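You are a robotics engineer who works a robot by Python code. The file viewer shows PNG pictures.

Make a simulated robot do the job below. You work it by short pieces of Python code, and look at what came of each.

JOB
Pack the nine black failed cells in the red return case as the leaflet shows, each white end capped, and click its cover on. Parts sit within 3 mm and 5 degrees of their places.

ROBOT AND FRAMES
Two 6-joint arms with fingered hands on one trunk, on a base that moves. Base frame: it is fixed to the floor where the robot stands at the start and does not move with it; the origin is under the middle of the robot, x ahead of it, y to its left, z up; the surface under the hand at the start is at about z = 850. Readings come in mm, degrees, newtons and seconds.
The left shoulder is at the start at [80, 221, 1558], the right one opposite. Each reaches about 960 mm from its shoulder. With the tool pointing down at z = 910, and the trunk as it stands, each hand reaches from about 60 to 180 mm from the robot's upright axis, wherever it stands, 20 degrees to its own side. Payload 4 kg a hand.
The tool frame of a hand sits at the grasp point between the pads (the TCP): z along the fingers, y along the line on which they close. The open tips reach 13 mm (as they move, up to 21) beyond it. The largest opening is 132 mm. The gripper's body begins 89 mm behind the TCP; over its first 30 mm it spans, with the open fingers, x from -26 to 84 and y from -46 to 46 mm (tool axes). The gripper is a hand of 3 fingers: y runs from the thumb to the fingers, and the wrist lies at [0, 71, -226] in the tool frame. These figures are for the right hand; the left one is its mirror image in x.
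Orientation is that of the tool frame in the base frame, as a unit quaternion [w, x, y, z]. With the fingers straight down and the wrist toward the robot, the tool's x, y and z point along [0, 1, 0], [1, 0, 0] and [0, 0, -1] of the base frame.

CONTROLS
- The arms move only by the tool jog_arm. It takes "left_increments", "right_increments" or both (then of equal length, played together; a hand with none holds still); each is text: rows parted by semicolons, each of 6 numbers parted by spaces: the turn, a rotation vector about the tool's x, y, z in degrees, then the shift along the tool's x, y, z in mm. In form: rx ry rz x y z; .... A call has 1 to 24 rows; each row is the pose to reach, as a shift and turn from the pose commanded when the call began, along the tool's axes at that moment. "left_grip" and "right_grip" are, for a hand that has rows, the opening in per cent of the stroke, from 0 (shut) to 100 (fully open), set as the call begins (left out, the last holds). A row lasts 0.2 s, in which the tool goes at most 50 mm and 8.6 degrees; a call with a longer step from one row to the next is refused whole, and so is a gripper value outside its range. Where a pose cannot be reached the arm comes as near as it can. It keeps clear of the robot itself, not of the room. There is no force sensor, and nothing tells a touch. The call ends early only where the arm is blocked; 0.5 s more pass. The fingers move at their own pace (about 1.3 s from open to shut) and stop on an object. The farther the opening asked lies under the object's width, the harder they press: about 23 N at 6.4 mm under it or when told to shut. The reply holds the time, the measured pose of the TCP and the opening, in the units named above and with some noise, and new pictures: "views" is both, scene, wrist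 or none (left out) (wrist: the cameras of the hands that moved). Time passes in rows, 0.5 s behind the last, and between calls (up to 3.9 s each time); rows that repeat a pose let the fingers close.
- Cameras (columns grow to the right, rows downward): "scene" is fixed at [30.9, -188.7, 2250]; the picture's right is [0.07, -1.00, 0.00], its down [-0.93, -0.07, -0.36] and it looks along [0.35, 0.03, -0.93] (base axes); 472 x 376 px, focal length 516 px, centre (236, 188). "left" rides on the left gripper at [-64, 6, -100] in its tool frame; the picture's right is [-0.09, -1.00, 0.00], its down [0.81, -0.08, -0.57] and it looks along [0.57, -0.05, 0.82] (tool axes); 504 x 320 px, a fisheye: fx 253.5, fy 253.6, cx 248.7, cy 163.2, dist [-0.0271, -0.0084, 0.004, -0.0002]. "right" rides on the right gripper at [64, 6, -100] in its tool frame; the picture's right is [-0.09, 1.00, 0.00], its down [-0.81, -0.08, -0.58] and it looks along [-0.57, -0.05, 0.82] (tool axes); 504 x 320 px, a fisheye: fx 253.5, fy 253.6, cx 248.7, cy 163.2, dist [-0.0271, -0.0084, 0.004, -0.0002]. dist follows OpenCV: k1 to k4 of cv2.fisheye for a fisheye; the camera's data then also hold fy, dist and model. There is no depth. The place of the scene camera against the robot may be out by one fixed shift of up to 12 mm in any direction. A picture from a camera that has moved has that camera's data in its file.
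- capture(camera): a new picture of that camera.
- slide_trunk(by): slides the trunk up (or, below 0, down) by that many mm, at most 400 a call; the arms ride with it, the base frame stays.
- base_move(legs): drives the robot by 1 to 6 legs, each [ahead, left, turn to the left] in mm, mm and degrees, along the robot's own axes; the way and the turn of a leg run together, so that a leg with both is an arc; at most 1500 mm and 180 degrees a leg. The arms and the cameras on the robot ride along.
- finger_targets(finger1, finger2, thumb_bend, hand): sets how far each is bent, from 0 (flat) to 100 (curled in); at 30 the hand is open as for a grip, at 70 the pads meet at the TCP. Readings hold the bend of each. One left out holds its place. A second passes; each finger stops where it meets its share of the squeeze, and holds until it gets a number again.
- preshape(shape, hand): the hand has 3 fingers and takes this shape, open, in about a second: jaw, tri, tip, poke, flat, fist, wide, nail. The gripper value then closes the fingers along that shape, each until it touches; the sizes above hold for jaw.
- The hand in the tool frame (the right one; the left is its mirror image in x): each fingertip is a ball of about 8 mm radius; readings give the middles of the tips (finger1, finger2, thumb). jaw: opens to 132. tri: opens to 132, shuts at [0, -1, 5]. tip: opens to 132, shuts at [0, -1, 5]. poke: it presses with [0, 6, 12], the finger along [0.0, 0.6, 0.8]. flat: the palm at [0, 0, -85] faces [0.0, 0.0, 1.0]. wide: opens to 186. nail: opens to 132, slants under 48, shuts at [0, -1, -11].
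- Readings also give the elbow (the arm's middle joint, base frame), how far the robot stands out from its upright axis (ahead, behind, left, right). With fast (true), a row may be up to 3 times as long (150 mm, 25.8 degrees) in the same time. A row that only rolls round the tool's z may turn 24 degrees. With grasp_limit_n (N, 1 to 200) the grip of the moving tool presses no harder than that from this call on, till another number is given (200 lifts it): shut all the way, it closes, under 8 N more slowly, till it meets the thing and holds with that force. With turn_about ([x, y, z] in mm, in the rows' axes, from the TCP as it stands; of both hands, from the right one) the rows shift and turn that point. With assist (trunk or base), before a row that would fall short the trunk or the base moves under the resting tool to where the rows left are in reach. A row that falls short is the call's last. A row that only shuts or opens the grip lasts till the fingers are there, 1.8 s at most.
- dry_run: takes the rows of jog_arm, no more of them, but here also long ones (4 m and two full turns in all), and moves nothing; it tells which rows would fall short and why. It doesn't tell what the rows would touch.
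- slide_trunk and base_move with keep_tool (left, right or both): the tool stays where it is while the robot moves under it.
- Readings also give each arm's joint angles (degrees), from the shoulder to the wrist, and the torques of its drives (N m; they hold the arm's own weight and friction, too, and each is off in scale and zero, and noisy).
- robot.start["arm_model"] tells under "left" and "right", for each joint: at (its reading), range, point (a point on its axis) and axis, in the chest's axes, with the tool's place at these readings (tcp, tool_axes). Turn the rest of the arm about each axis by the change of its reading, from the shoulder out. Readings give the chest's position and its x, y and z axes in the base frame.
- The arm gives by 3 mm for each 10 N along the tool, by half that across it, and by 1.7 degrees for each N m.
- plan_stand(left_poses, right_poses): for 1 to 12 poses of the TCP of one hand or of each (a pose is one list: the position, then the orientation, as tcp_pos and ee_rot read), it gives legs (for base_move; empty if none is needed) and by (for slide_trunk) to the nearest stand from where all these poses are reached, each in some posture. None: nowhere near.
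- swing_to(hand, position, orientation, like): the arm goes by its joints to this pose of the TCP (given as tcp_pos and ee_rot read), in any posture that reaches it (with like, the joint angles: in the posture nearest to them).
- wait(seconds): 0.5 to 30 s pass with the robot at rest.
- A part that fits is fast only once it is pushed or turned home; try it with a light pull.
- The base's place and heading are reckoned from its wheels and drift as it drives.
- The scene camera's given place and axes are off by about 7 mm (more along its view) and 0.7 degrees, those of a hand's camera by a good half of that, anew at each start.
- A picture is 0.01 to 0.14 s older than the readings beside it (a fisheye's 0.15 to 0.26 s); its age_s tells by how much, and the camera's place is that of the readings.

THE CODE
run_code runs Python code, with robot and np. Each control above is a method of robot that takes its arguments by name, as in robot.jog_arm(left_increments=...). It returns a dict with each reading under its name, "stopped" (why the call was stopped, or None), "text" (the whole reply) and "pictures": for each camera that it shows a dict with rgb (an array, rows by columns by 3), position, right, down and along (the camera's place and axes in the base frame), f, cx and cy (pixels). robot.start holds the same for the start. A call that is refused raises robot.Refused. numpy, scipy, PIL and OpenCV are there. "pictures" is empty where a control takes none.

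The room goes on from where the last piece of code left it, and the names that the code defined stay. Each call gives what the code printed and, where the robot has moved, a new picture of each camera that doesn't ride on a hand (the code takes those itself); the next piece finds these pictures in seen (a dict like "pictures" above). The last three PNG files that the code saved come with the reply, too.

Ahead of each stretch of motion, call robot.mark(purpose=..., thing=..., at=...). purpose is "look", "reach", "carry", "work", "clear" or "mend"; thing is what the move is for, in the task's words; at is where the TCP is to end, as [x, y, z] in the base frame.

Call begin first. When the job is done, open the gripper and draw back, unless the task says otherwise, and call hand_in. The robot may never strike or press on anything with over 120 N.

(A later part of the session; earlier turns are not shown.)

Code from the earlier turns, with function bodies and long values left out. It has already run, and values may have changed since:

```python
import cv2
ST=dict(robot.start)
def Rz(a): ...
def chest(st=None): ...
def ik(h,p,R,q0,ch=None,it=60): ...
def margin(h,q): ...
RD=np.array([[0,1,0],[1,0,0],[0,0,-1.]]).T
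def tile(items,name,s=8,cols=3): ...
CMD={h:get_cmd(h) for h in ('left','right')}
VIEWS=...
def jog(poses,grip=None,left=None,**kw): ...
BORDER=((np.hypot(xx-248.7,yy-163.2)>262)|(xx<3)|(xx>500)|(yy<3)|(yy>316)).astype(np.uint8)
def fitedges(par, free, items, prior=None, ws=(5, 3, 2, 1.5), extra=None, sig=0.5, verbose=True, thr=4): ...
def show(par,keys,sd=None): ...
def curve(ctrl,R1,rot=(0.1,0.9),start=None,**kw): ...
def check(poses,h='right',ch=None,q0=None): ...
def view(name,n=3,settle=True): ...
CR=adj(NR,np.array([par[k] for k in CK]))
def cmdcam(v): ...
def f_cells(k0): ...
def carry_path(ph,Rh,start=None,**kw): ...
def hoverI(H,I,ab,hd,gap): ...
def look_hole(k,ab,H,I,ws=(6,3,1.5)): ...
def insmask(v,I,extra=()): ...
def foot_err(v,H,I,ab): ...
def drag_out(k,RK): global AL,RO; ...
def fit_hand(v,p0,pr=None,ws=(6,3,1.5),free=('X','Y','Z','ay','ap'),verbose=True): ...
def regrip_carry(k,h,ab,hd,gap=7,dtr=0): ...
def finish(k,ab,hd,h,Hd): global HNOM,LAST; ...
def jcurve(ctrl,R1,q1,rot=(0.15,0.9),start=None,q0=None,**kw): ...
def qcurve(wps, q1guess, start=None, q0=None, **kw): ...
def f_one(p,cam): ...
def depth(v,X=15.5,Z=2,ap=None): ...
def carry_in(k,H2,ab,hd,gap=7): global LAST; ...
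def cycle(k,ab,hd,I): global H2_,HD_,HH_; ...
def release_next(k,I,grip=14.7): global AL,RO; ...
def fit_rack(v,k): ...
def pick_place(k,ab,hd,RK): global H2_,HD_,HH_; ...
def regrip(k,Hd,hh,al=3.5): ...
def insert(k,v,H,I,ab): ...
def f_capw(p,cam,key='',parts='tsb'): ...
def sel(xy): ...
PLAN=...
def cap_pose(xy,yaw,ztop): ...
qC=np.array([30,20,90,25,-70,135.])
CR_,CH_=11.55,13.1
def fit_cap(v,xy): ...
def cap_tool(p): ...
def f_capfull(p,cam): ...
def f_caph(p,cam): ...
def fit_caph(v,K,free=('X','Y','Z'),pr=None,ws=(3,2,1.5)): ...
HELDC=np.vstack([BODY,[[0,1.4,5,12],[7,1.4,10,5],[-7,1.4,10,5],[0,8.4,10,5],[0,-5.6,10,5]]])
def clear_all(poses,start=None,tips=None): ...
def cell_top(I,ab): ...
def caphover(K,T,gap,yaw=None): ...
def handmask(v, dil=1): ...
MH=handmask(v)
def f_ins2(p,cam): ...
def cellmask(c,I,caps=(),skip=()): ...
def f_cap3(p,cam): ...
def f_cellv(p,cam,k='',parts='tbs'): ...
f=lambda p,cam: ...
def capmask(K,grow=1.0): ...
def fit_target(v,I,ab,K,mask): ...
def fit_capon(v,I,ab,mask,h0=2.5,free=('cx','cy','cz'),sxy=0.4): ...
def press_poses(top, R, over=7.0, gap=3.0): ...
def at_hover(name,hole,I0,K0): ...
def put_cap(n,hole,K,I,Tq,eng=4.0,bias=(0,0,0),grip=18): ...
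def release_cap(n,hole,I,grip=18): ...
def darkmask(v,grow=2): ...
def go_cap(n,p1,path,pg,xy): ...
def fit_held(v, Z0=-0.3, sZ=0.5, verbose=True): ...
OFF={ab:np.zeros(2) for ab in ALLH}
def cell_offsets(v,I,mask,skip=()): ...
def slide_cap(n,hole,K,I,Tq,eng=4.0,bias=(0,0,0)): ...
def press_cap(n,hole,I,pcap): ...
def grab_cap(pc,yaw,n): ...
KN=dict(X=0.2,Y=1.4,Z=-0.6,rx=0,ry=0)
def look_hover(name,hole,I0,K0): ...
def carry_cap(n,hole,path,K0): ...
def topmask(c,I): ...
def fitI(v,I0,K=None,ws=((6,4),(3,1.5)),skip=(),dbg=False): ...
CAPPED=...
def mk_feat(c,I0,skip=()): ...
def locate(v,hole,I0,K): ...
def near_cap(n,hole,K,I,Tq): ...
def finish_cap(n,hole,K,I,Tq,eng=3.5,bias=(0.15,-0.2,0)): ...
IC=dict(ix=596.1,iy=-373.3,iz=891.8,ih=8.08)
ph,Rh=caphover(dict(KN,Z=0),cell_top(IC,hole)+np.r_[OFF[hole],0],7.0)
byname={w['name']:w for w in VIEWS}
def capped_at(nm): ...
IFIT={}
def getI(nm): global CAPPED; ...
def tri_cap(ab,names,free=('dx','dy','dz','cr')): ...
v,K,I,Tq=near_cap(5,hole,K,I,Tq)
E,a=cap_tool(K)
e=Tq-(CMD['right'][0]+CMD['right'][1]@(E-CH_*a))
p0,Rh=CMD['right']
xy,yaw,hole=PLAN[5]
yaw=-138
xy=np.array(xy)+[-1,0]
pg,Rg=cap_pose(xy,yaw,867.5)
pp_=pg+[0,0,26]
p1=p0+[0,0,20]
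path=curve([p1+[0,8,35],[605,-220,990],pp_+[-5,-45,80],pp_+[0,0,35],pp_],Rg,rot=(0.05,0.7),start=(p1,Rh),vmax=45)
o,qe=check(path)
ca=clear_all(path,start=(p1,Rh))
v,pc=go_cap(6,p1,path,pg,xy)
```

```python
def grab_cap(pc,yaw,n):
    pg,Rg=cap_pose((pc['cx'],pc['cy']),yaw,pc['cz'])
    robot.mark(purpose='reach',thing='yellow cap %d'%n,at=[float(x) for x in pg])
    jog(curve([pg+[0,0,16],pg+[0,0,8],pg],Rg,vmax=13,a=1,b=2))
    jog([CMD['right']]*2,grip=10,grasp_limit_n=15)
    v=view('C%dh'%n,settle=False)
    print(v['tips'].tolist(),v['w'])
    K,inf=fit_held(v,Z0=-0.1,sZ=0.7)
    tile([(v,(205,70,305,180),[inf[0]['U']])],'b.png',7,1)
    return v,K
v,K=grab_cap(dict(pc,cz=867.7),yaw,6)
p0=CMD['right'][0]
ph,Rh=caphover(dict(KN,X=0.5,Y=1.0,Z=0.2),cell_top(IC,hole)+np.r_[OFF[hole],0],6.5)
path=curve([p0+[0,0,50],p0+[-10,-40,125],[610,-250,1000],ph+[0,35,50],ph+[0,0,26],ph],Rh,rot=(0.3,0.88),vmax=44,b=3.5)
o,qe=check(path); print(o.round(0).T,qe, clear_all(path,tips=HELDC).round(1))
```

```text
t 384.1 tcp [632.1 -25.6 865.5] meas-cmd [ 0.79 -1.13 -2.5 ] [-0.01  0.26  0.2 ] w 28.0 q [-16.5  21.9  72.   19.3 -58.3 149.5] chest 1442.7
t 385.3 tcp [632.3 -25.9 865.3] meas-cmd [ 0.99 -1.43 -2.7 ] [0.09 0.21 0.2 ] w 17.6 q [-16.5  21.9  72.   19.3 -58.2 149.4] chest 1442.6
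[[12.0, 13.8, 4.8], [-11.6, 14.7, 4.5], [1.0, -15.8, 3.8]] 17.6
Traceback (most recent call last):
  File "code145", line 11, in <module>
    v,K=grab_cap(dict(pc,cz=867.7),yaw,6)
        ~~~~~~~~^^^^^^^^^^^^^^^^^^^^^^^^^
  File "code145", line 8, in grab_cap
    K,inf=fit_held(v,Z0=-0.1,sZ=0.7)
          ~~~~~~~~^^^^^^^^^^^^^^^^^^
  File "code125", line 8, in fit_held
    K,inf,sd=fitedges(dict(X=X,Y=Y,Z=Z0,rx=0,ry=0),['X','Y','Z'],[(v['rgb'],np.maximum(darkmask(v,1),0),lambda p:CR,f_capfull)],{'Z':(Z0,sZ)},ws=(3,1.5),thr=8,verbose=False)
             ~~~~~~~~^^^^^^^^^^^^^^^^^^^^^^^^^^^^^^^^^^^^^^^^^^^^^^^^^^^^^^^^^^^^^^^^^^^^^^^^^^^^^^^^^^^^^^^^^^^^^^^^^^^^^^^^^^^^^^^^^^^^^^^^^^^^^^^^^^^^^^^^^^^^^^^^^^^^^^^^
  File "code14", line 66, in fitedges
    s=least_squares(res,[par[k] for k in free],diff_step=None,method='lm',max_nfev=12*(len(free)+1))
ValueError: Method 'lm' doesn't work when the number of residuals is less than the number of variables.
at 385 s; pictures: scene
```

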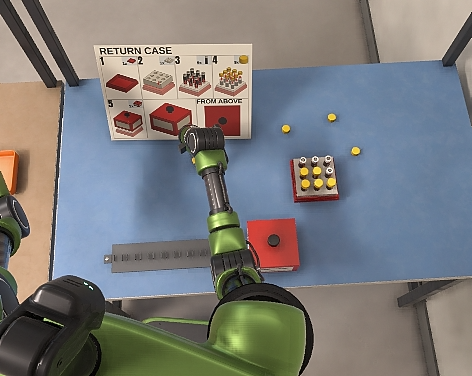

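```python
def fit_held(v,Z0=-0.3,sZ=0.5,verbose=True):
    m=np.maximum(darkmask(v,1)*cv2.dilate(MH,np.ones((7,7),np.uint8)),BORDER)
    best_=None
    for X in np.arange(-4,4.1,2):
      for Y in (0,1.5,3):
        try: K,inf,sd=fitedges(dict(X=X,Y=Y,Z=Z0,rx=0,ry=0),['X','Y','Z'],[(v['rgb'],m,lambda p:CR,f_capfull)],{'Z':(Z0,sZ)},ws=(3,1.5),thr=8,verbose=False)
        except ValueError: continue
        r=np.abs(inf[0]['r'][inf[0]['ok']]); sc=(r<0.5).sum()
        if best_ is None or sc>best_[0]: best_=(sc,K,inf,sd)
    sc,K,inf,sd=best_
    if verbose: print('score',sc,end=' '); show(K,['X','Y','Z'],sd)
    return K,inf
v=VIEWS[-1]; K,inf=fit_held(v,Z0=-0.1,sZ=0.7)
tile([(v,(205,70,305,180),[inf[0]['U']])],'b.png',7,1)
p0=CMD['right'][0]
ph,Rh=caphover(dict(KN,X=0.5,Y=1.0,Z=0.0),cell_top(IC,hole)+np.r_[OFF[hole],0],6.5)
path=curve([p0+[0,0,50],p0+[-10,-40,125],[610,-250,1000],ph+[0,35,50],ph+[0,0,26],ph],Rh,rot=(0.3,0.88),vmax=44,b=3.5)
o,qe=check(path); print(o.round(0).T,qe, clear_all(path,tips=HELDC).round(1))
```

```text
score 23 X -0.22(0.21), Y 0.62(0.10), Z -0.72(0.34)
[[ 631.  629.  626.  622.  619.  616.  613.  610.  607.  605.  603.  602.  601.  601.]
 [ -25.  -36.  -64. -100. -139. -178. -218. -257. -296. -334. -371. -396. -407. -408.]
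 [ 878.  907.  936.  955.  969.  978.  984.  987.  988.  985.  979.  967.  954.  948.]
 [  22.   21.   22.   25.   27.   28.   28.   27.   27.   26.   25.   26.   28.   28.]
 [   0.    0.    0.    0.    0.    0.    0.    0.    0.    0.    0.    0.    0.    0.]
 [ 127.  125.  122.  120.  119.  119.  120.  122.  123.  125.  127.  129.  129.  130.]
 [  58.   75.   95.  110.  122.  132.  139.  150.  169.  193.  220.  239.  244.  242.]
 [  16.   45.   74.   93.  107.  116.  122.  125.  126.  123.  117.  105.   92.   86.]] [ 24.3   19.53  88.71  23.73 -75.8  143.62] [99.  99.  99.  99.  99.  99.  93.7 65.1 47.5 38.8 32.2 23.   9.3  3.5]
at 385 s; pictures: b.png
```

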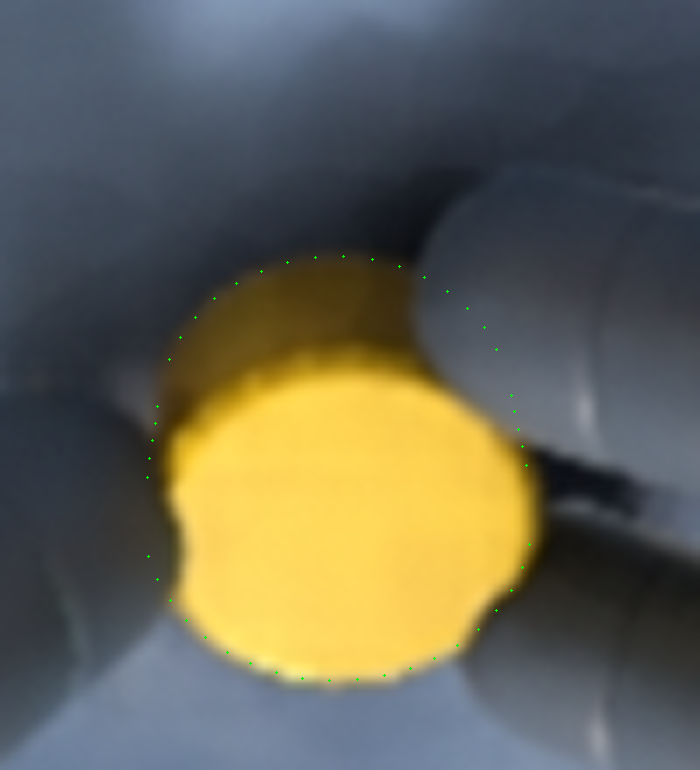

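```python
ph,Rh=caphover(dict(KN,X=0.0,Y=0.9,Z=-0.3),cell_top(IC,hole)+np.r_[OFF[hole],0],6.5)
path=curve([p0+[0,0,50],p0+[-10,-40,125],[610,-250,1000],ph+[0,35,50],ph+[0,0,26],ph],Rh,rot=(0.3,0.88),vmax=44,b=3.5)
v,K,I,Tq=carry_cap(6,hole,path,K)
```

```text
t 389.4 tcp [ 603.9 -408.6  947.4] meas-cmd [ 2.43 -0.24 -0.4 ] [-0.18  0.14  0.24] w 17.3 q [ 24.2  19.2  89.4  23.6 -76.  143.5] chest 1443.3
[[12.0, 13.8, 4.8], [-11.6, 14.7, 4.5], [1.0, -15.8, 3.8]] 17.3
score 16 X 0.21(0.23), Y 1.15(0.17), Z -0.13(0.42)
ix 595.59(0.04), iy -373.12(0.06), iz 891.66(0.11), ih 7.98(0.05)
tops {(1, 1): [0.03, 0.03], (1, -1): [0.01, 0.0]} -> cell top - cap bottom [-0.38  0.43 -6.47]
edges [(18, 0.13)]
x 600.20(0.13), y -408.54(0.09), z 928.36
cell offset from hole [-0.37  0.14]
band - predicted [ 0.18 -0.15  0.  ]
(-1, -1) cap offset [0.25 0.29 1.19] sd [0.34 0.31 0.97] n 8 med 0.19 r 11.55 h 13.10
(-1, 0) not seen
(-1, 1) cap offset [ 0.15 -0.11  2.69] sd [0.16 0.34 0.3 ] n 35 med 0.13 r 11.55 h 13.10
(0, 1) cap offset [ 0.24 -0.08  2.74] sd [0.09 0.34 0.3 ] n 45 med 0.13 r 11.55 h 13.10
(0, 0) cap offset [ 0.13 -0.12  2.51] sd [0.09 0.35 0.38] n 29 med 0.10 r 11.55 h 13.10
at 390 s; pictures: scene, a.png
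```

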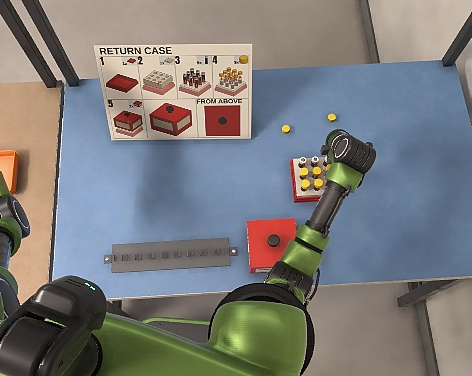

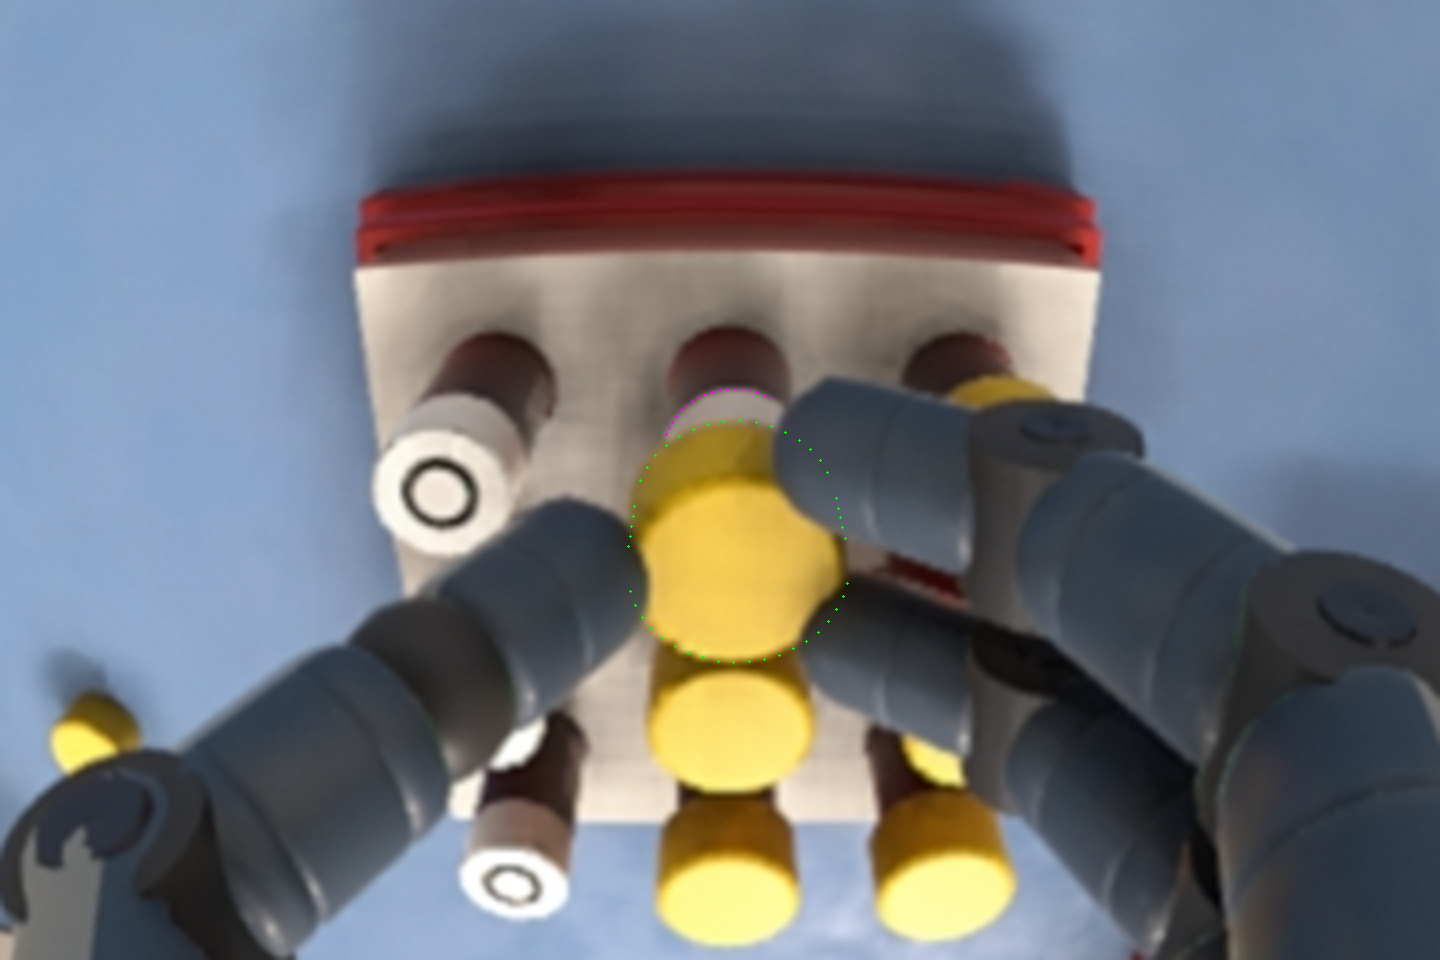

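```python
ok=finish_cap(6,hole,K,I,Tq,bias=(0.35,-0.35,0))
```

```text
t 391.0 tcp [ 603.3 -408.9  936. ] meas-cmd [ 1.85 -0.62 -1.83] [-0.11  0.23  0.24] w 17.3 q [ 24.3  18.9  88.1  23.8 -74.6 142.8] chest 1443.2
score 23 X 0.12(0.22), Y 0.60(0.12), Z 0.45(0.38)
cap moved in hand [-0.09 -0.55  0.58]
ix 595.85(0.04), iy -372.85(0.06), iz 891.99(0.09), ih 8.03(0.04)
cell top - cap bottom [-0.03  0.12  4.41]
t 392.9 tcp [ 603.3 -408.5  935.9] meas-cmd [ 1.85 -0.22 -1.93] [-0.25  0.05  0.24] w 24.4 q [ 24.2  18.8  88.2  23.8 -74.6 142.9] chest 1443.2
ix 595.84(0.04), iy -372.86(0.06), iz 891.98(0.10), ih 7.99(0.05)
(0, -1) cap offset [-0.23 -0.35  3.93] sd [0.06 0.17 0.32] n 46 med 0.22 r 11.55 h 13.10
t 394.5 tcp [ 599.4 -409.2  948.9] meas-cmd [ 1.72  0.25 -0.78] [-0.25  0.05  0.24] w 24.8 q [ 24.5  18.7  90.3  23.7 -76.5 143.4] chest 1443.2
t 397.1 tcp [ 600.4 -409.4  940.6] meas-cmd [2.72 0.05 4.92] [-0.3  -0.2   0.24] w 0.0 q [ 24.5  18.6  88.9  24.  -74.9 142.7] chest 1443.0
[[11.7, 2.4, 3.6], [-12.5, 1.6, 4.6], [-0.1, -3.4, 2.5]]
ix 595.22(0.05), iy -373.24(0.06), iz 886.32(0.11), ih 7.95(0.05)
TCP over cell top 12.7 (home: 12.9), arm gives 5.7
at 398 s; pictures: scene, c.png, a.png, b.png
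```

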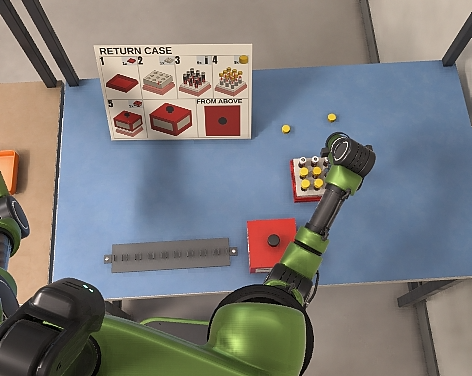

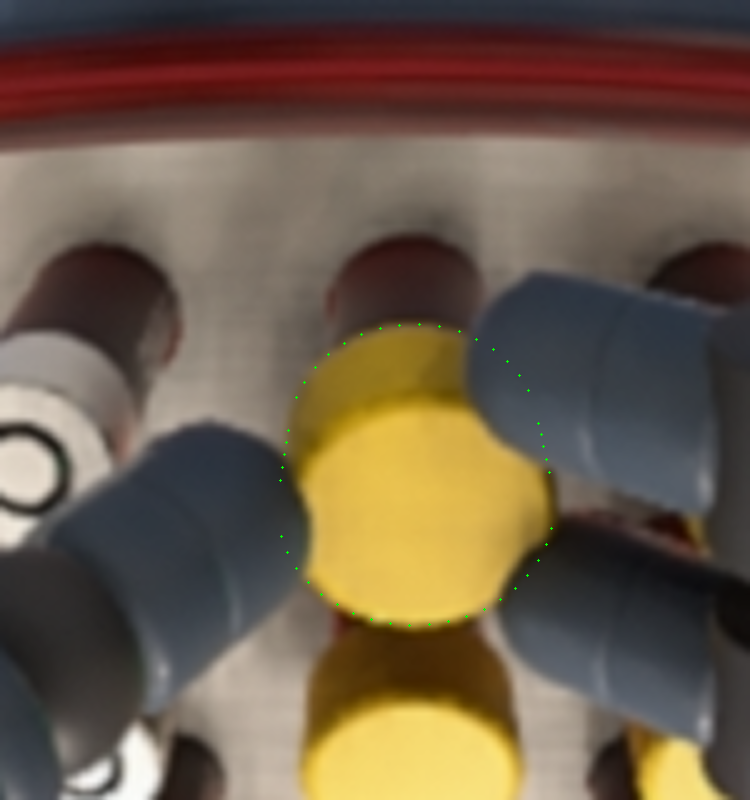

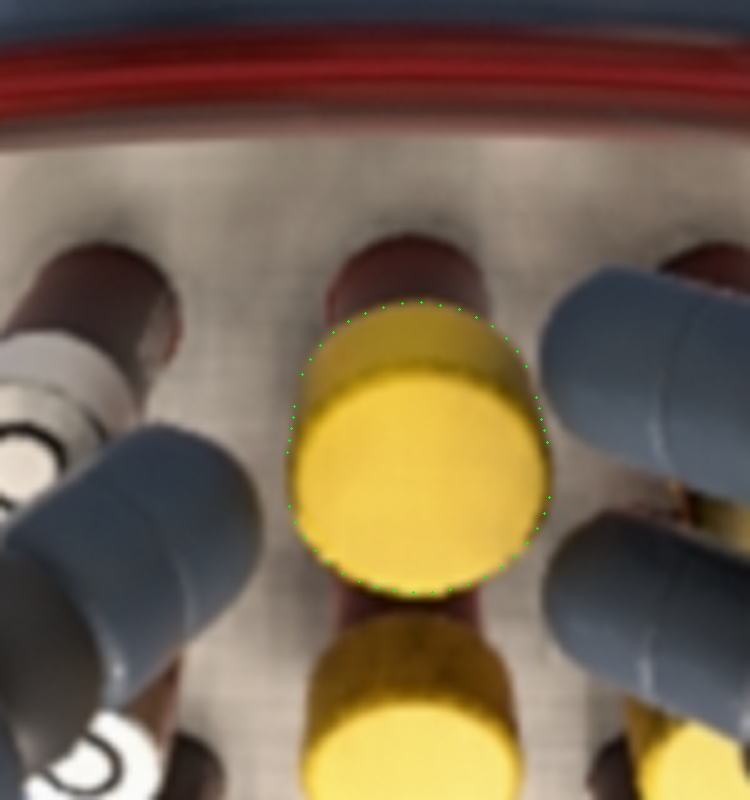

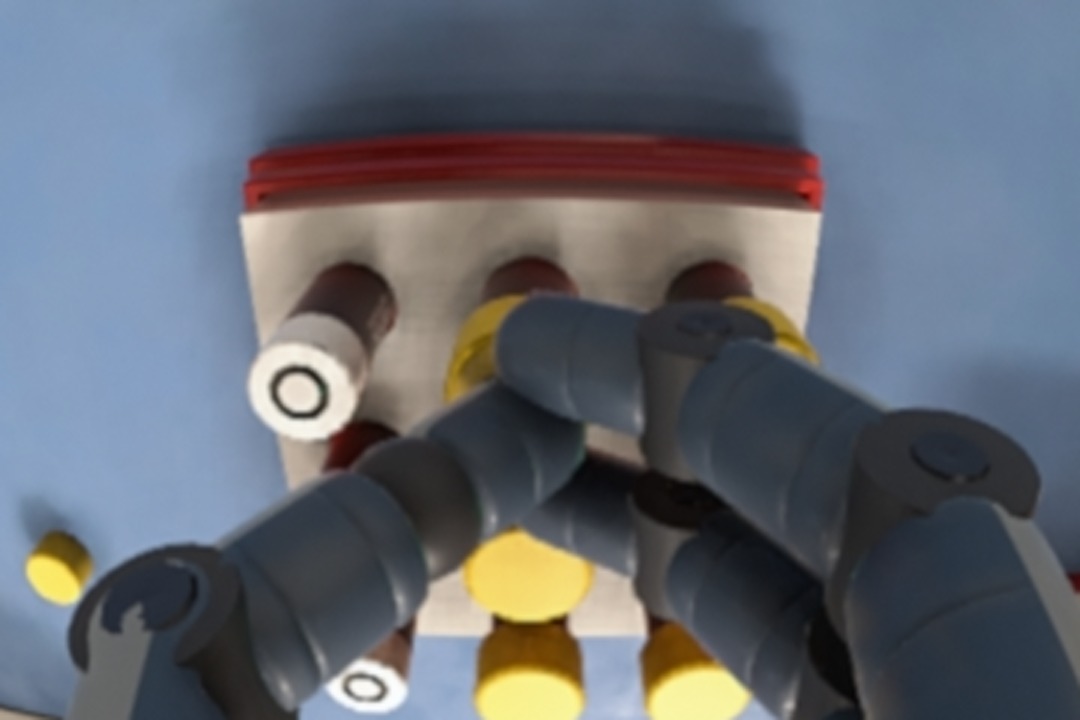

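```python
ch0=chest(); print(ch0)
def chdz(d): return (ch0[0]+np.array([0,0,d]),)+tuple(ch0[1:])
for d in (0,-40,-80,-120,-160):
    out=[]
    for xy,yaw,hole in PLAN[6:]:
        pg,Rg=cap_pose(xy,yaw,867.5); q,e=ik('right',pg,Rg,[20,45,45,25,-55,140],chdz(d)); out.append((round(q[2]),round(margin('right',q).min()),round(e,1)))
    for p,yaw in [((382,-260,945),-162),((382,-260,1045),-162),((597,-372,1050),-162),((597,-372,955),-162)]:
        q,e=ik('right',np.array(p,float),Rz(yaw)@RD,qC,chdz(d)); out.append((q.round().tolist(),round(margin('right',q).min()),round(e,1)))
    print(d,out)
print({k:ST[k] for k in ST if 'stand' in k or 'out' in k or 'base' in k})
```

```text
(array([   3. ,    1.8, 1442.8]), array([[ 1.,  0.,  0.],
       [-0.,  1.,  0.],
       [-0., -0.,  1.]]))
0 [(34, 31, np.float64(0.0)), (33, 31, np.float64(0.0)), (5, 3, np.float64(61.1)), ([15.0, -19.0, 131.0, 21.0, -78.0, 149.0], 16, np.float64(0.0)), ([15.0, -11.0, 143.0, 21.0, -97.0, 156.0], 4, np.float64(0.0)), ([21.0, 23.0, 101.0, 24.0, -91.0, 149.0], 23, np.float64(0.0)), ([21.0, 18.0, 92.0, 24.0, -78.0, 143.0], 29, np.float64(0.0))]
-40 [(46, 26, np.float64(0.0)), (46, 33, np.float64(0.0)), (5, 3, np.float64(42.3)), ([15.0, -17.0, 136.0, 20.0, -85.0, 152.0], 11, np.float64(0.0)), ([15.0, -5.0, 147.0, 21.0, -105.0, 160.0], 0, np.float64(0.0)), ([21.0, 26.0, 104.0, 24.0, -97.0, 151.0], 18, np.float64(0.0)), ([21.0, 19.0, 97.0, 24.0, -84.0, 145.0], 27, np.float64(0.0))]
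-80 [(54, 23, np.float64(0.0)), (54, 29, np.float64(0.0)), (5, 3, np.float64(25.7)), ([15.0, -13.0, 141.0, 20.0, -93.0, 155.0], 6, np.float64(0.0)), ([15.0, 1.0, 150.0, 22.0, -114.0, 163.0], -3, np.float64(0.0)), ([21.0, 30.0, 106.0, 24.0, -102.0, 153.0], 13, np.float64(0.0)), ([21.0, 22.0, 100.0, 24.0, -89.0, 148.0], 24, np.float64(0.0))]
-120 [(61, 20, np.float64(0.0)), (61, 26, np.float64(0.0)), (10, 8, np.float64(14.7)), ([15.0, -8.0, 145.0, 21.0, -101.0, 158.0], 2, np.float64(0.0)), ([15.0, 9.0, 152.0, 25.0, -123.0, 168.0], -8, np.float64(0.0)), ([21.0, 34.0, 107.0, 25.0, -106.0, 156.0], 9, np.float64(0.0)), ([21.0, 25.0, 103.0, 24.0, -95.0, 150.0], 20, np.float64(0.0))]
-160 [(65, 18, np.float64(0.0)), (65, 24, np.float64(0.0)), (25, 23, np.float64(0.0)), ([15.0, -2.0, 148.0, 22.0, -110.0, 161.0], -1, np.float64(0.0)), ([15.0, 18.0, 153.0, 28.0, -132.0, 173.0], -17, np.float64(0.0)), ([21.0, 38.0, 108.0, 26.0, -111.0, 158.0], 4, np.float64(0.0)), ([21.0, 28.0, 105.0, 24.0, -100.0, 152.0], 15, np.float64(0.0))]
{'stands out': [774.0, 290.0, 631.0, 499.0], "left joints allow a turn about the tool's z of": [160.0, -160.0], "right joints allow a turn about the tool's z of": [20.0, -80.0]}
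at 398 s; pictures: none, as the robot has not moved
```

```python
p0,Rh=CMD['right']
xy,yaw,hole=PLAN[6]; yaw=-166
xy=np.array(xy)+[2,-2]
pg,Rg=cap_pose(xy,yaw,867.5); pp_=pg+[0,0,26]
p1=p0+[0,0,20]
path=curve([p1+[8,5,25],[720,-310,985],pp_+[0,0,45],pp_],Rg,rot=(0.05,0.7),start=(p1,Rh),vmax=40)
o,qe=check(path+[(pg,Rg)]); ca=clear_all(path+[(pg,Rg)],start=(p1,Rh)); print(o.round(0).T,qe,ca.round(1))
assert o[:,3].min()>8 and o[:,4].max()<0.5 and o[:,5:7].min()>40 and ca.min()>10
v,pc=go_cap(7,p1,path,pg,xy)
```

```text
[[ 603.  623.  650.  678.  705.  731.  751.  756.  757.  757.]
 [-406. -390. -368. -346. -324. -305. -290. -286. -286. -286.]
 [ 962.  970.  972.  969.  961.  946.  921.  901.  894.  868.]
 [  27.   25.   23.   21.   20.   19.   20.   21.   22.   25.]
 [   0.    0.    0.    0.    0.    0.    0.    0.    0.    0.]
 [ 130.  130.  127.  127.  131.  141.  155.  164.  166.  178.]
 [ 244.  224.  194.  162.  131.  104.   86.   79.   78.   74.]
 [ 100.  108.  110.  107.   99.   84.   59.   39.   32.    6.]] [  7.8   44.38  33.35  21.   -41.88 147.05] [15.4 21.9 28.6 31.9 36.8 51.  64.8 73.8 73.1 72.2]
t 398.6 tcp [ 599.1 -409.8  953.7] meas-cmd [ 1.42 -0.35 -1.98] [-0.25  0.05  0.24] w 0.0 q [ 24.6  18.8  91.1  23.7 -77.3 143.7] chest 1443.6
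t 401.0 tcp [ 756.4 -286.3  892.7] meas-cmd [-0.13 -0.48 -1.1 ] [-0.16 -0.02 -0.03] w 27.5 q [  7.8  40.6  45.4  18.  -49.3 151. ] chest 1442.5
edges [(44, 0.11)]
cx 754.75(0.08), cy -283.40(0.19), cz 867.17(0.39)
vs expected [-0.42  2.76] prior z 867.0
at 402 s; pictures: scene, a.png, b.png
```

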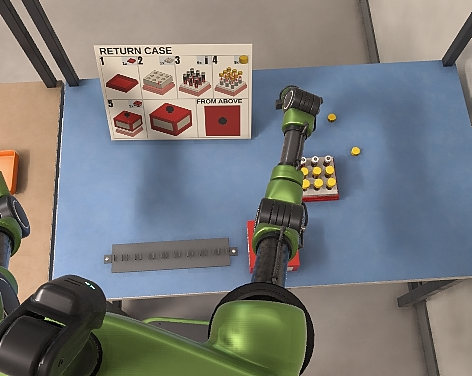

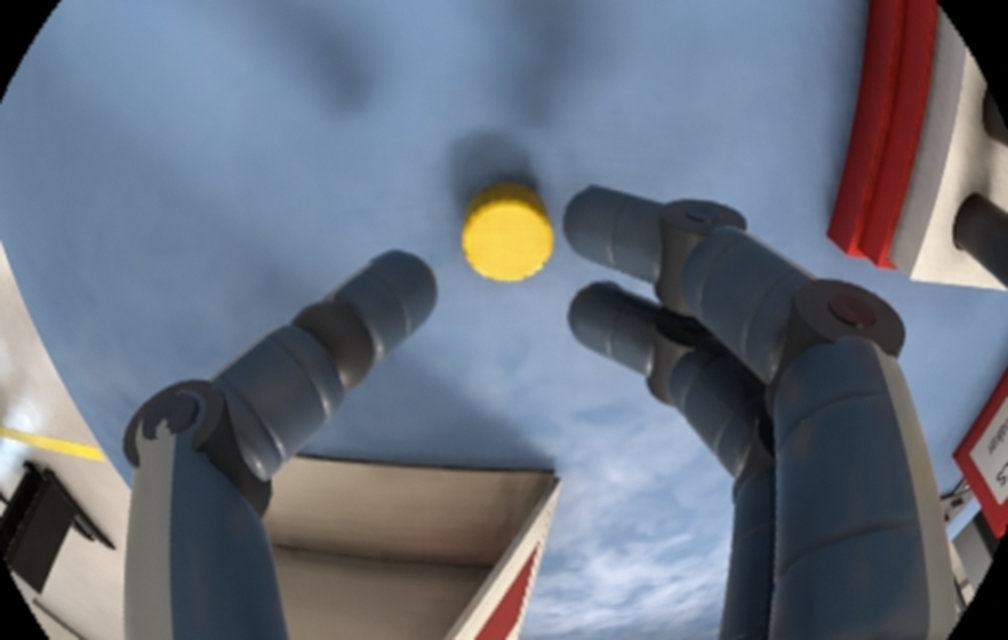

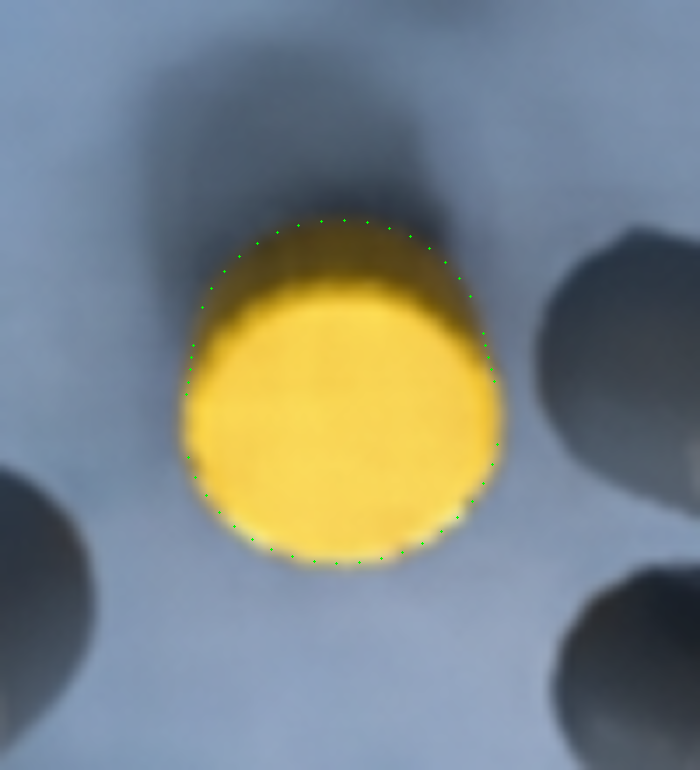

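```python
v,K=grab_cap(pc,yaw,7)
p0=CMD['right'][0]
YAWP=-170; IC=dict(ix=596.0,iy=-373.0,iz=891.8,ih=8.06)
ph,Rh=caphover(dict(KN,X=K['X'],Y=1.0,Z=0.0),cell_top(IC,hole)+np.r_[OFF[hole],0],6.5)
path=curve([p0+[0,0,50],p0+[-10,-5,112],ph+[22,8,32],ph+[0,0,20],ph],Rh,rot=(0.2,0.8),vmax=34,b=3.0)
o,qe=check(path); print(o.round(0).T,qe, clear_all(path,tips=HELDC).round(1))
```

```text
t 403.4 tcp [ 757.3 -282.4  865.3] meas-cmd [ 1.19  0.66 -2.17] [-0.16 -0.02 -0.03] w 27.5 q [  7.4  42.2  37.8  19.6 -43.6 148.8] chest 1442.5
t 404.5 tcp [ 757.3 -282.4  865.6] meas-cmd [ 1.19  0.66 -1.87] [-0.16 -0.02 -0.03] w 18.2 q [  7.4  42.2  37.9  19.6 -43.6 148.8] chest 1442.5
[[12.7, 15.0, 4.8], [-12.2, 14.1, 5.0], [0.1, -14.6, 3.0]] 18.2
score 23 X 0.30(0.21), Y 1.27(0.10), Z -0.56(0.34)
[[ 756.  753.  742.  720.  693.  663.  639.  628.  627.]
 [-283. -284. -289. -297. -308. -319. -328. -332. -333.]
 [ 876.  899.  929.  951.  965.  969.  964.  953.  948.]
 [  23.   20.   18.   16.   15.   15.   15.   16.   16.]
 [   0.    0.    0.    0.    0.    0.    0.    0.    0.]
 [ 165.  155.  143.  131.  123.  121.  123.  123.  123.]
 [  72.   78.   85.  100.  123.  148.  167.  172.  170.]
 [  14.   37.   67.   89.  103.  107.  102.   91.   86.]] [ 14.49  18.81  89.88  16.29 -72.03 155.63] [72.4 71.1 69.8 57.8 45.6 31.2 19.6  8.8  3.5]
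at 405 s; pictures: scene, b.png
```

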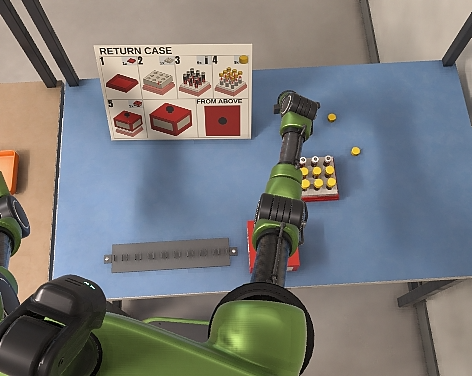

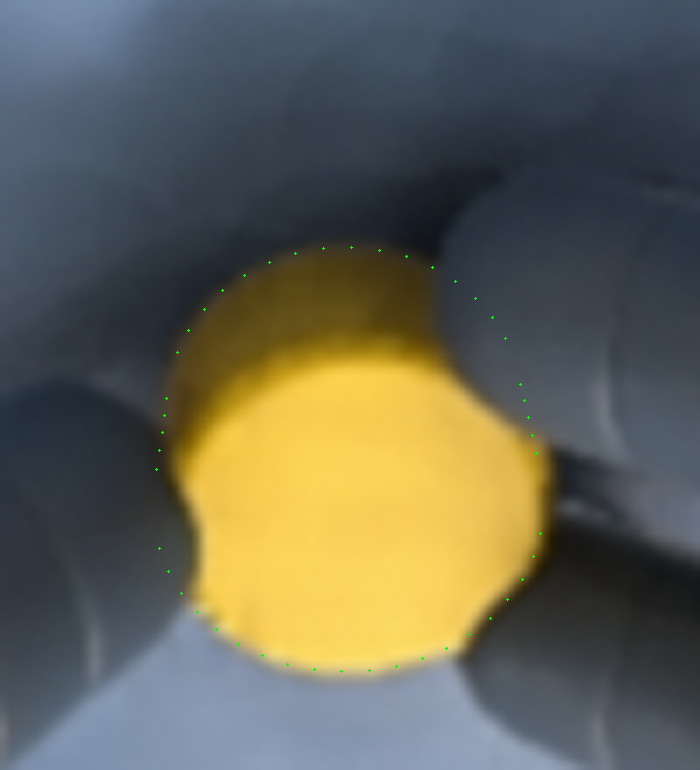

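```python
v,K,I,Tq=carry_cap(7,hole,path,K)
```

```text
t 407.6 tcp [ 630.  -332.2  947.1] meas-cmd [ 2.7   0.34 -1.  ] [-0.09  0.07 -0.18] w 18.8 q [ 14.5  18.7  90.3  16.1 -72.2 155.7] chest 1442.9
[[12.7, 15.0, 4.8], [-11.7, 14.5, 4.2], [0.1, -14.6, 3.0]] 18.8
score 24 X 0.59(0.19), Y 1.30(0.10), Z -0.80(0.31)
ix 596.06(0.04), iy -373.47(0.07), iz 890.77(0.17), ih 8.25(0.07)
tops {(1, 0): [0.02, 0.04]} -> cell top - cap bottom [ 0.17 -0.03 -8.33]
edges [(21, 0.14)]
x 626.41(0.13), y -333.28(0.08), z 927.47
cell offset from hole [-0.04 -0.5 ]
band - predicted [0.11 0.1  0.  ]
(-1, -1) cap offset [-0.03  0.16  1.79] sd [0.39 0.13 0.7 ] n 11 med 0.10 r 11.55 h 13.10
(-1, 0) cap offset [ 0.33 -0.6   2.54] sd [0.24 0.06 0.35] n 45 med 0.12 r 11.55 h 13.10
(-1, 1) cap offset [ 0.2  -0.06  2.68] sd [0.36 0.16 0.52] n 21 med 0.16 r 11.55 h 13.10
(0, 1) cap offset [0.17 0.17 1.87] sd [0.32 0.29 0.96] n 10 med 0.13 r 11.55 h 13.10
(0, 0) cap offset [ 0.38 -0.07  3.  ] sd [0.13 0.07 0.36] n 46 med 0.24 r 11.55 h 13.10
(0, -1) not seen
at 408 s; pictures: scene, a.png
```

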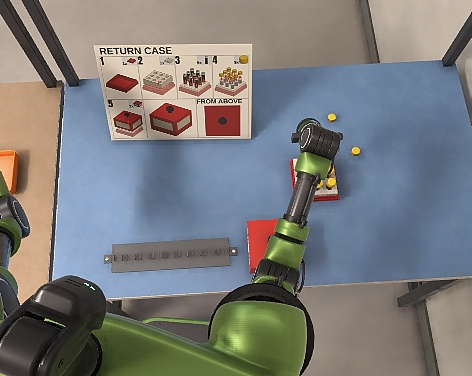

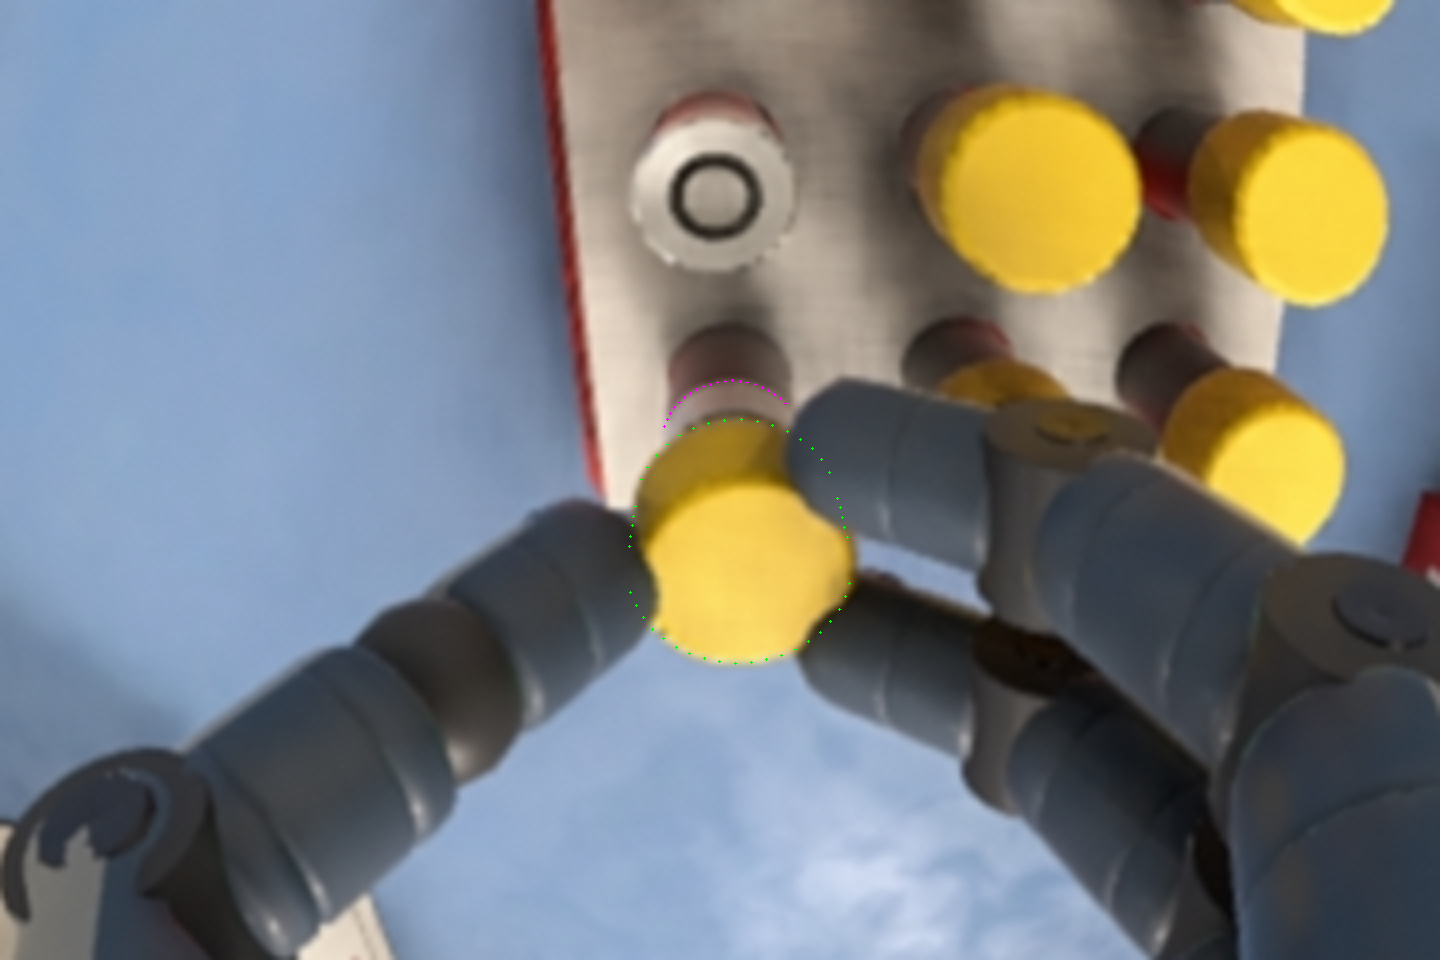

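```python
ok=finish_cap(7,hole,K,I,Tq,eng=3.5,bias=(0,0.15,0))
```

```text
t 409.2 tcp [ 630.3 -331.2  935.1] meas-cmd [ 2.82  1.22 -1.17] [-0.09  0.07 -0.18] w 17.6 q [ 14.5  18.5  88.5  16.3 -70.3 155.1] chest 1442.8
score 24 X 0.43(0.22), Y 0.99(0.10), Z -0.66(0.36)
cap moved in hand [-0.16 -0.31  0.15]
ix 595.65(0.03), iy -372.53(0.07), iz 891.31(0.15), ih 8.21(0.07)
cell top - cap bottom [-0.52  1.16  4.19]
t 410.4 tcp [ 630.3 -331.4  935. ] meas-cmd [ 2.82  1.02 -1.27] [-0.16 -0.01 -0.18] w 21.2 q [ 14.5  18.5  88.5  16.3 -70.3 155.1] chest 1442.8
ix 595.60(0.03), iy -372.54(0.07), iz 891.29(0.15), ih 8.23(0.07)
(1, 1) cap offset [ 0.25 -0.75  7.76] sd [0.06 0.21 0.34] n 41 med 0.30 r 11.55 h 13.10
NOT SEATED
at 411 s; pictures: scene, c.png, a.png
```

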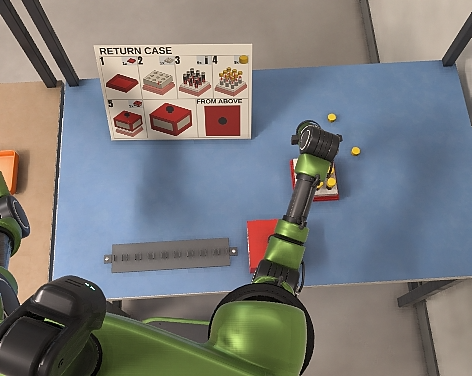

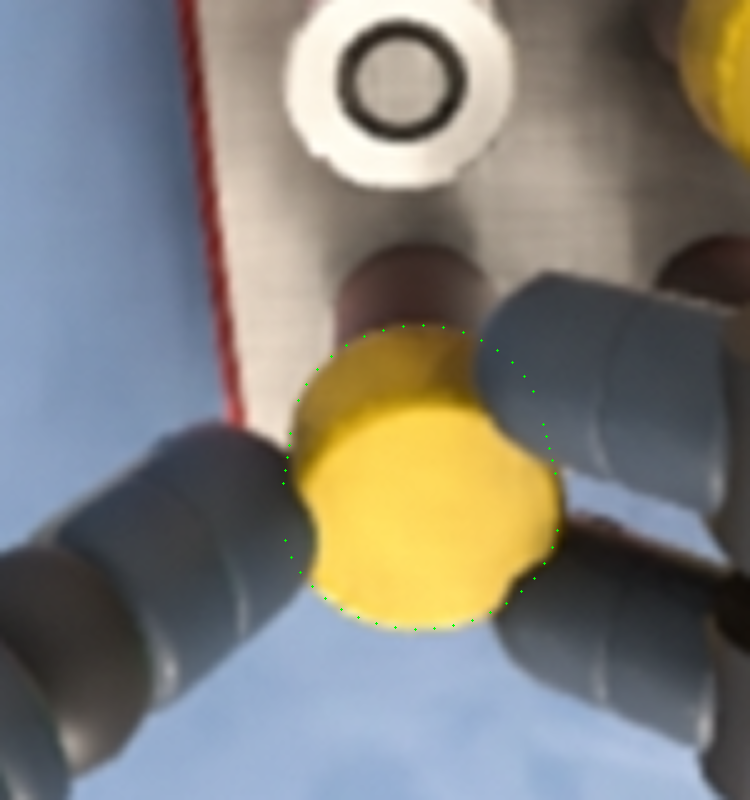

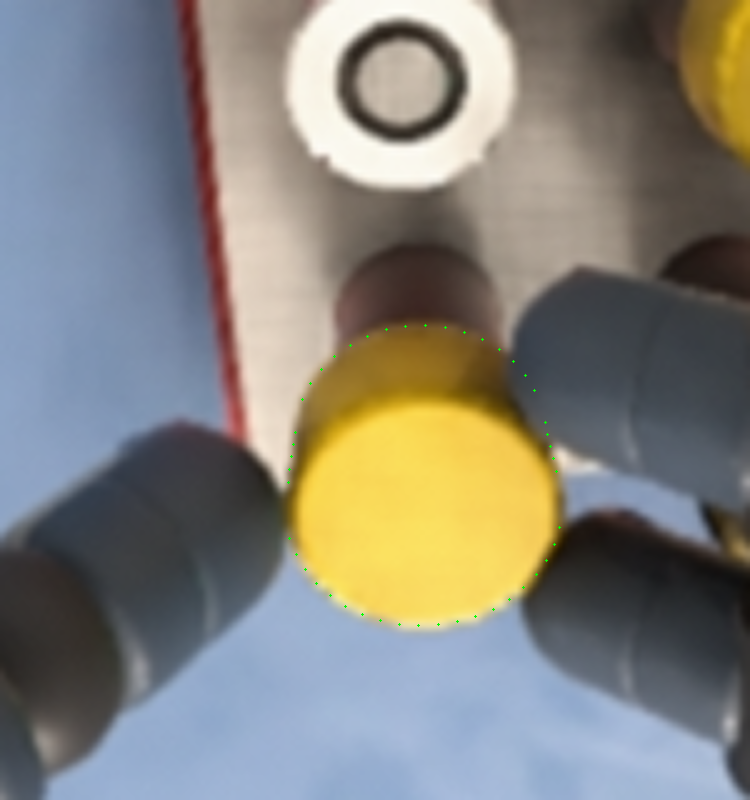

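```python
I=dict(ix=595.6,iy=-372.54,iz=891.3,ih=8.2)
v,I,pcap,ok=release_cap(7,hole,I,grip=20.5)
if ok: vp,hgt=press_cap(7,hole,I,pcap)
```

```text
t 411.8 tcp [ 630.3 -331.4  935. ] meas-cmd [ 2.82  1.02 -1.27] [-0.16 -0.01 -0.18] w 27.8 q [ 14.5  18.5  88.5  16.3 -70.3 155.1] chest 1442.9
ix 595.58(0.03), iy -372.61(0.07), iz 891.22(0.15), ih 8.25(0.07)
(1, 1) cap offset [-0.09 -0.95  4.16] sd [0.06 0.17 0.29] n 46 med 0.20 r 11.55 h 13.10
t 413.5 tcp [ 624.3 -333.4  947.7] meas-cmd [ 1.38 -0.01 -1.22] [-0.16 -0.01 -0.18] w 28.4 q [ 14.7  18.2  91.   16.2 -72.5 155.6] chest 1442.8
t 416.2 tcp [ 624.6 -333.5  939.8] meas-cmd [ 1.68 -0.11  4.88] [-0.24 -0.1  -0.02] w 0.0 q [ 14.8  17.9  89.8  16.4 -70.9 155.1] chest 1442.7
[[12.4, 0.7, 4.0], [-12.6, 2.7, 3.3], [0.0, -3.2, 2.0]]
ix 595.84(0.04), iy -372.64(0.07), iz 885.56(0.17), ih 8.21(0.07)
TCP over cell top 12.7 (home: 12.9), arm gives 5.7
at 417 s; pictures: scene, a.png, b.png
```

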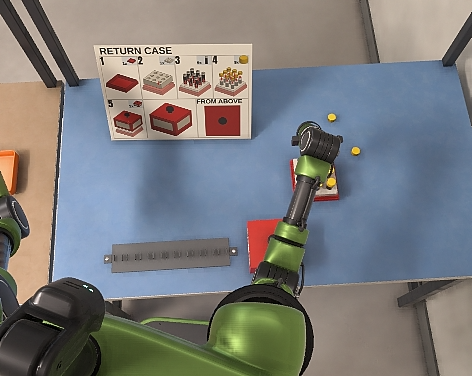

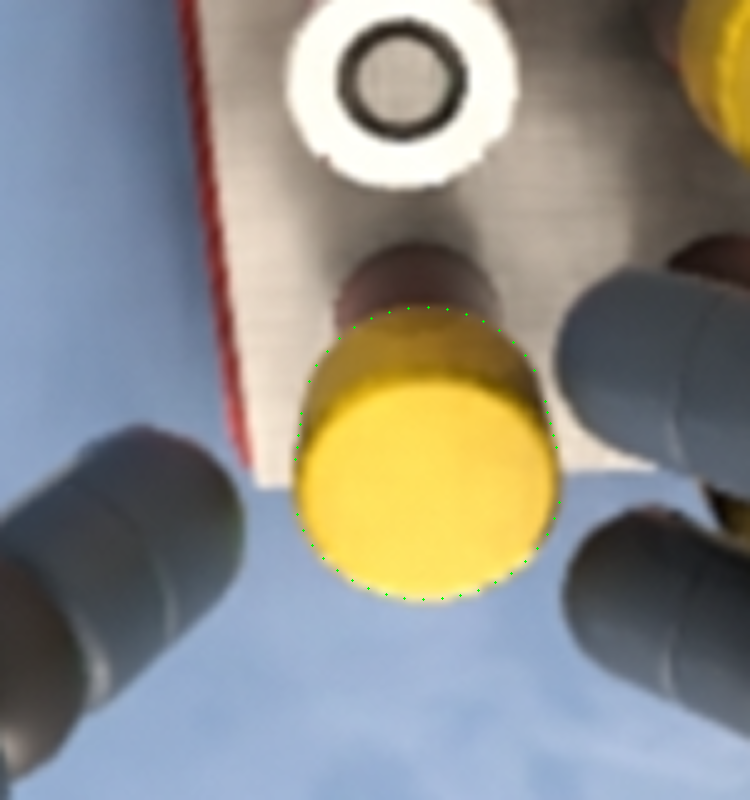

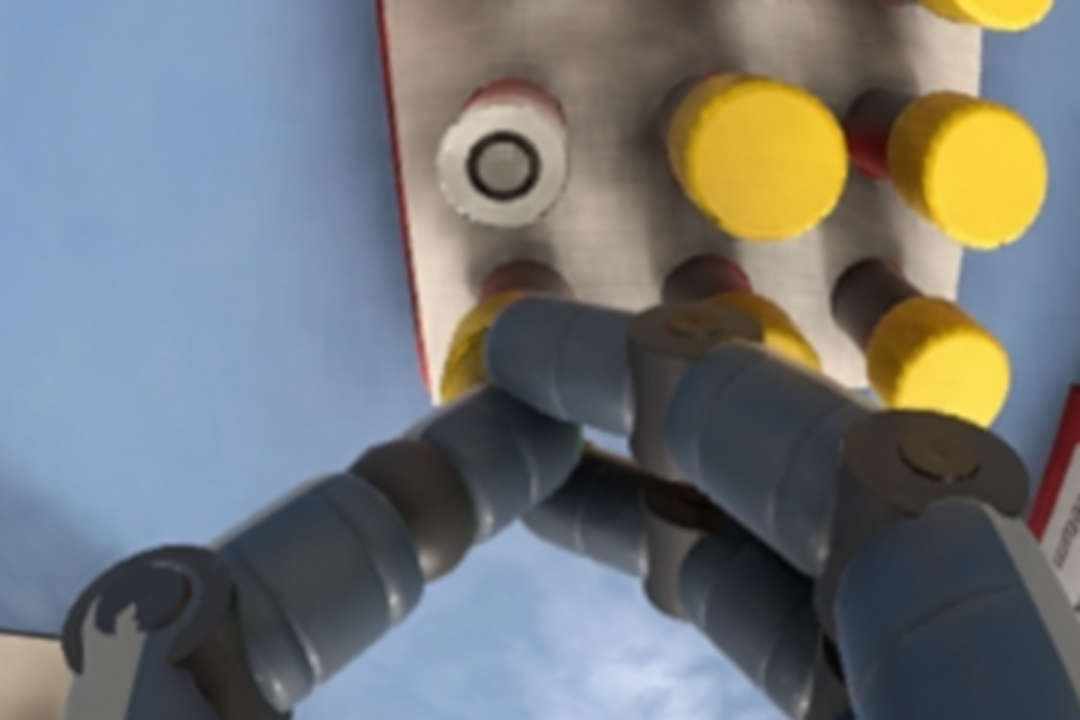

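```python
p0,Rh=CMD['right']
xy,yaw,hole=PLAN[7]; yaw=-174
xy=np.array(xy)+[2,-1]
pg,Rg=cap_pose(xy,yaw,867.0); pp_=pg+[0,0,26]
p1=p0+[0,0,20]
path=curve([p1+[5,-10,25],[680,-450,990],pp_+[0,0,50],pp_],Rg,rot=(0.05,0.7),start=(p1,Rh),vmax=40)
o,qe=check(path+[(pg,Rg)]); ca=clear_all(path+[(pg,Rg)],start=(p1,Rh)); print(o.round(0).T,qe,ca.round(1))
assert o[:,3].min()>8 and o[:,4].max()<0.5 and o[:,5:7].min()>40 and ca.min()>10
v,pc=go_cap(8,p1,path,pg,xy)
```

```text
[[ 626.  638.  654.  671.  685.  696.  699.  699.  699.]
 [-339. -364. -398. -432. -464. -487. -493. -494. -494.]
 [ 962.  971.  973.  967.  951.  923.  901.  893.  867.]
 [  17.   18.   20.   23.   26.   32.   35.   36.   28.]
 [   0.    0.    0.    0.    0.    0.    0.    0.    0.]
 [ 125.  127.  130.  138.  152.  171.  181.  184.  198.]
 [ 181.  198.  223.  249.  274.  291.  293.  292.  288.]
 [ 100.  109.  111.  105.   89.   61.   39.   31.    5.]] [ 27.09  45.93  30.38  29.58 -45.31 131.72] [14.7 22.4 31.9 29.3 30.4 47.  61.7 65.5 64.7]
t 417.7 tcp [ 623.8 -333.5  953.7] meas-cmd [ 0.88 -0.11 -1.22] [-0.32 -0.03 -0.02] w 0.0 q [ 14.8  18.3  91.9  16.2 -73.5 155.7] chest 1442.7
t 420.4 tcp [ 700.9 -491.8  891.8] meas-cmd [ 2.14  1.84 -1.5 ] [ 0.01 -0.16  0.32] w 26.7 q [ 27.1  41.4  43.7  26.5 -52.9 136.6] chest 1441.7
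edges [(42, 0.16)]
cx 696.62(0.07), cy -495.87(0.19), cz 867.86(0.39)
vs expected [-0.75 -2.09] prior z 867.0
at 421 s; pictures: scene, a.png, b.png
```

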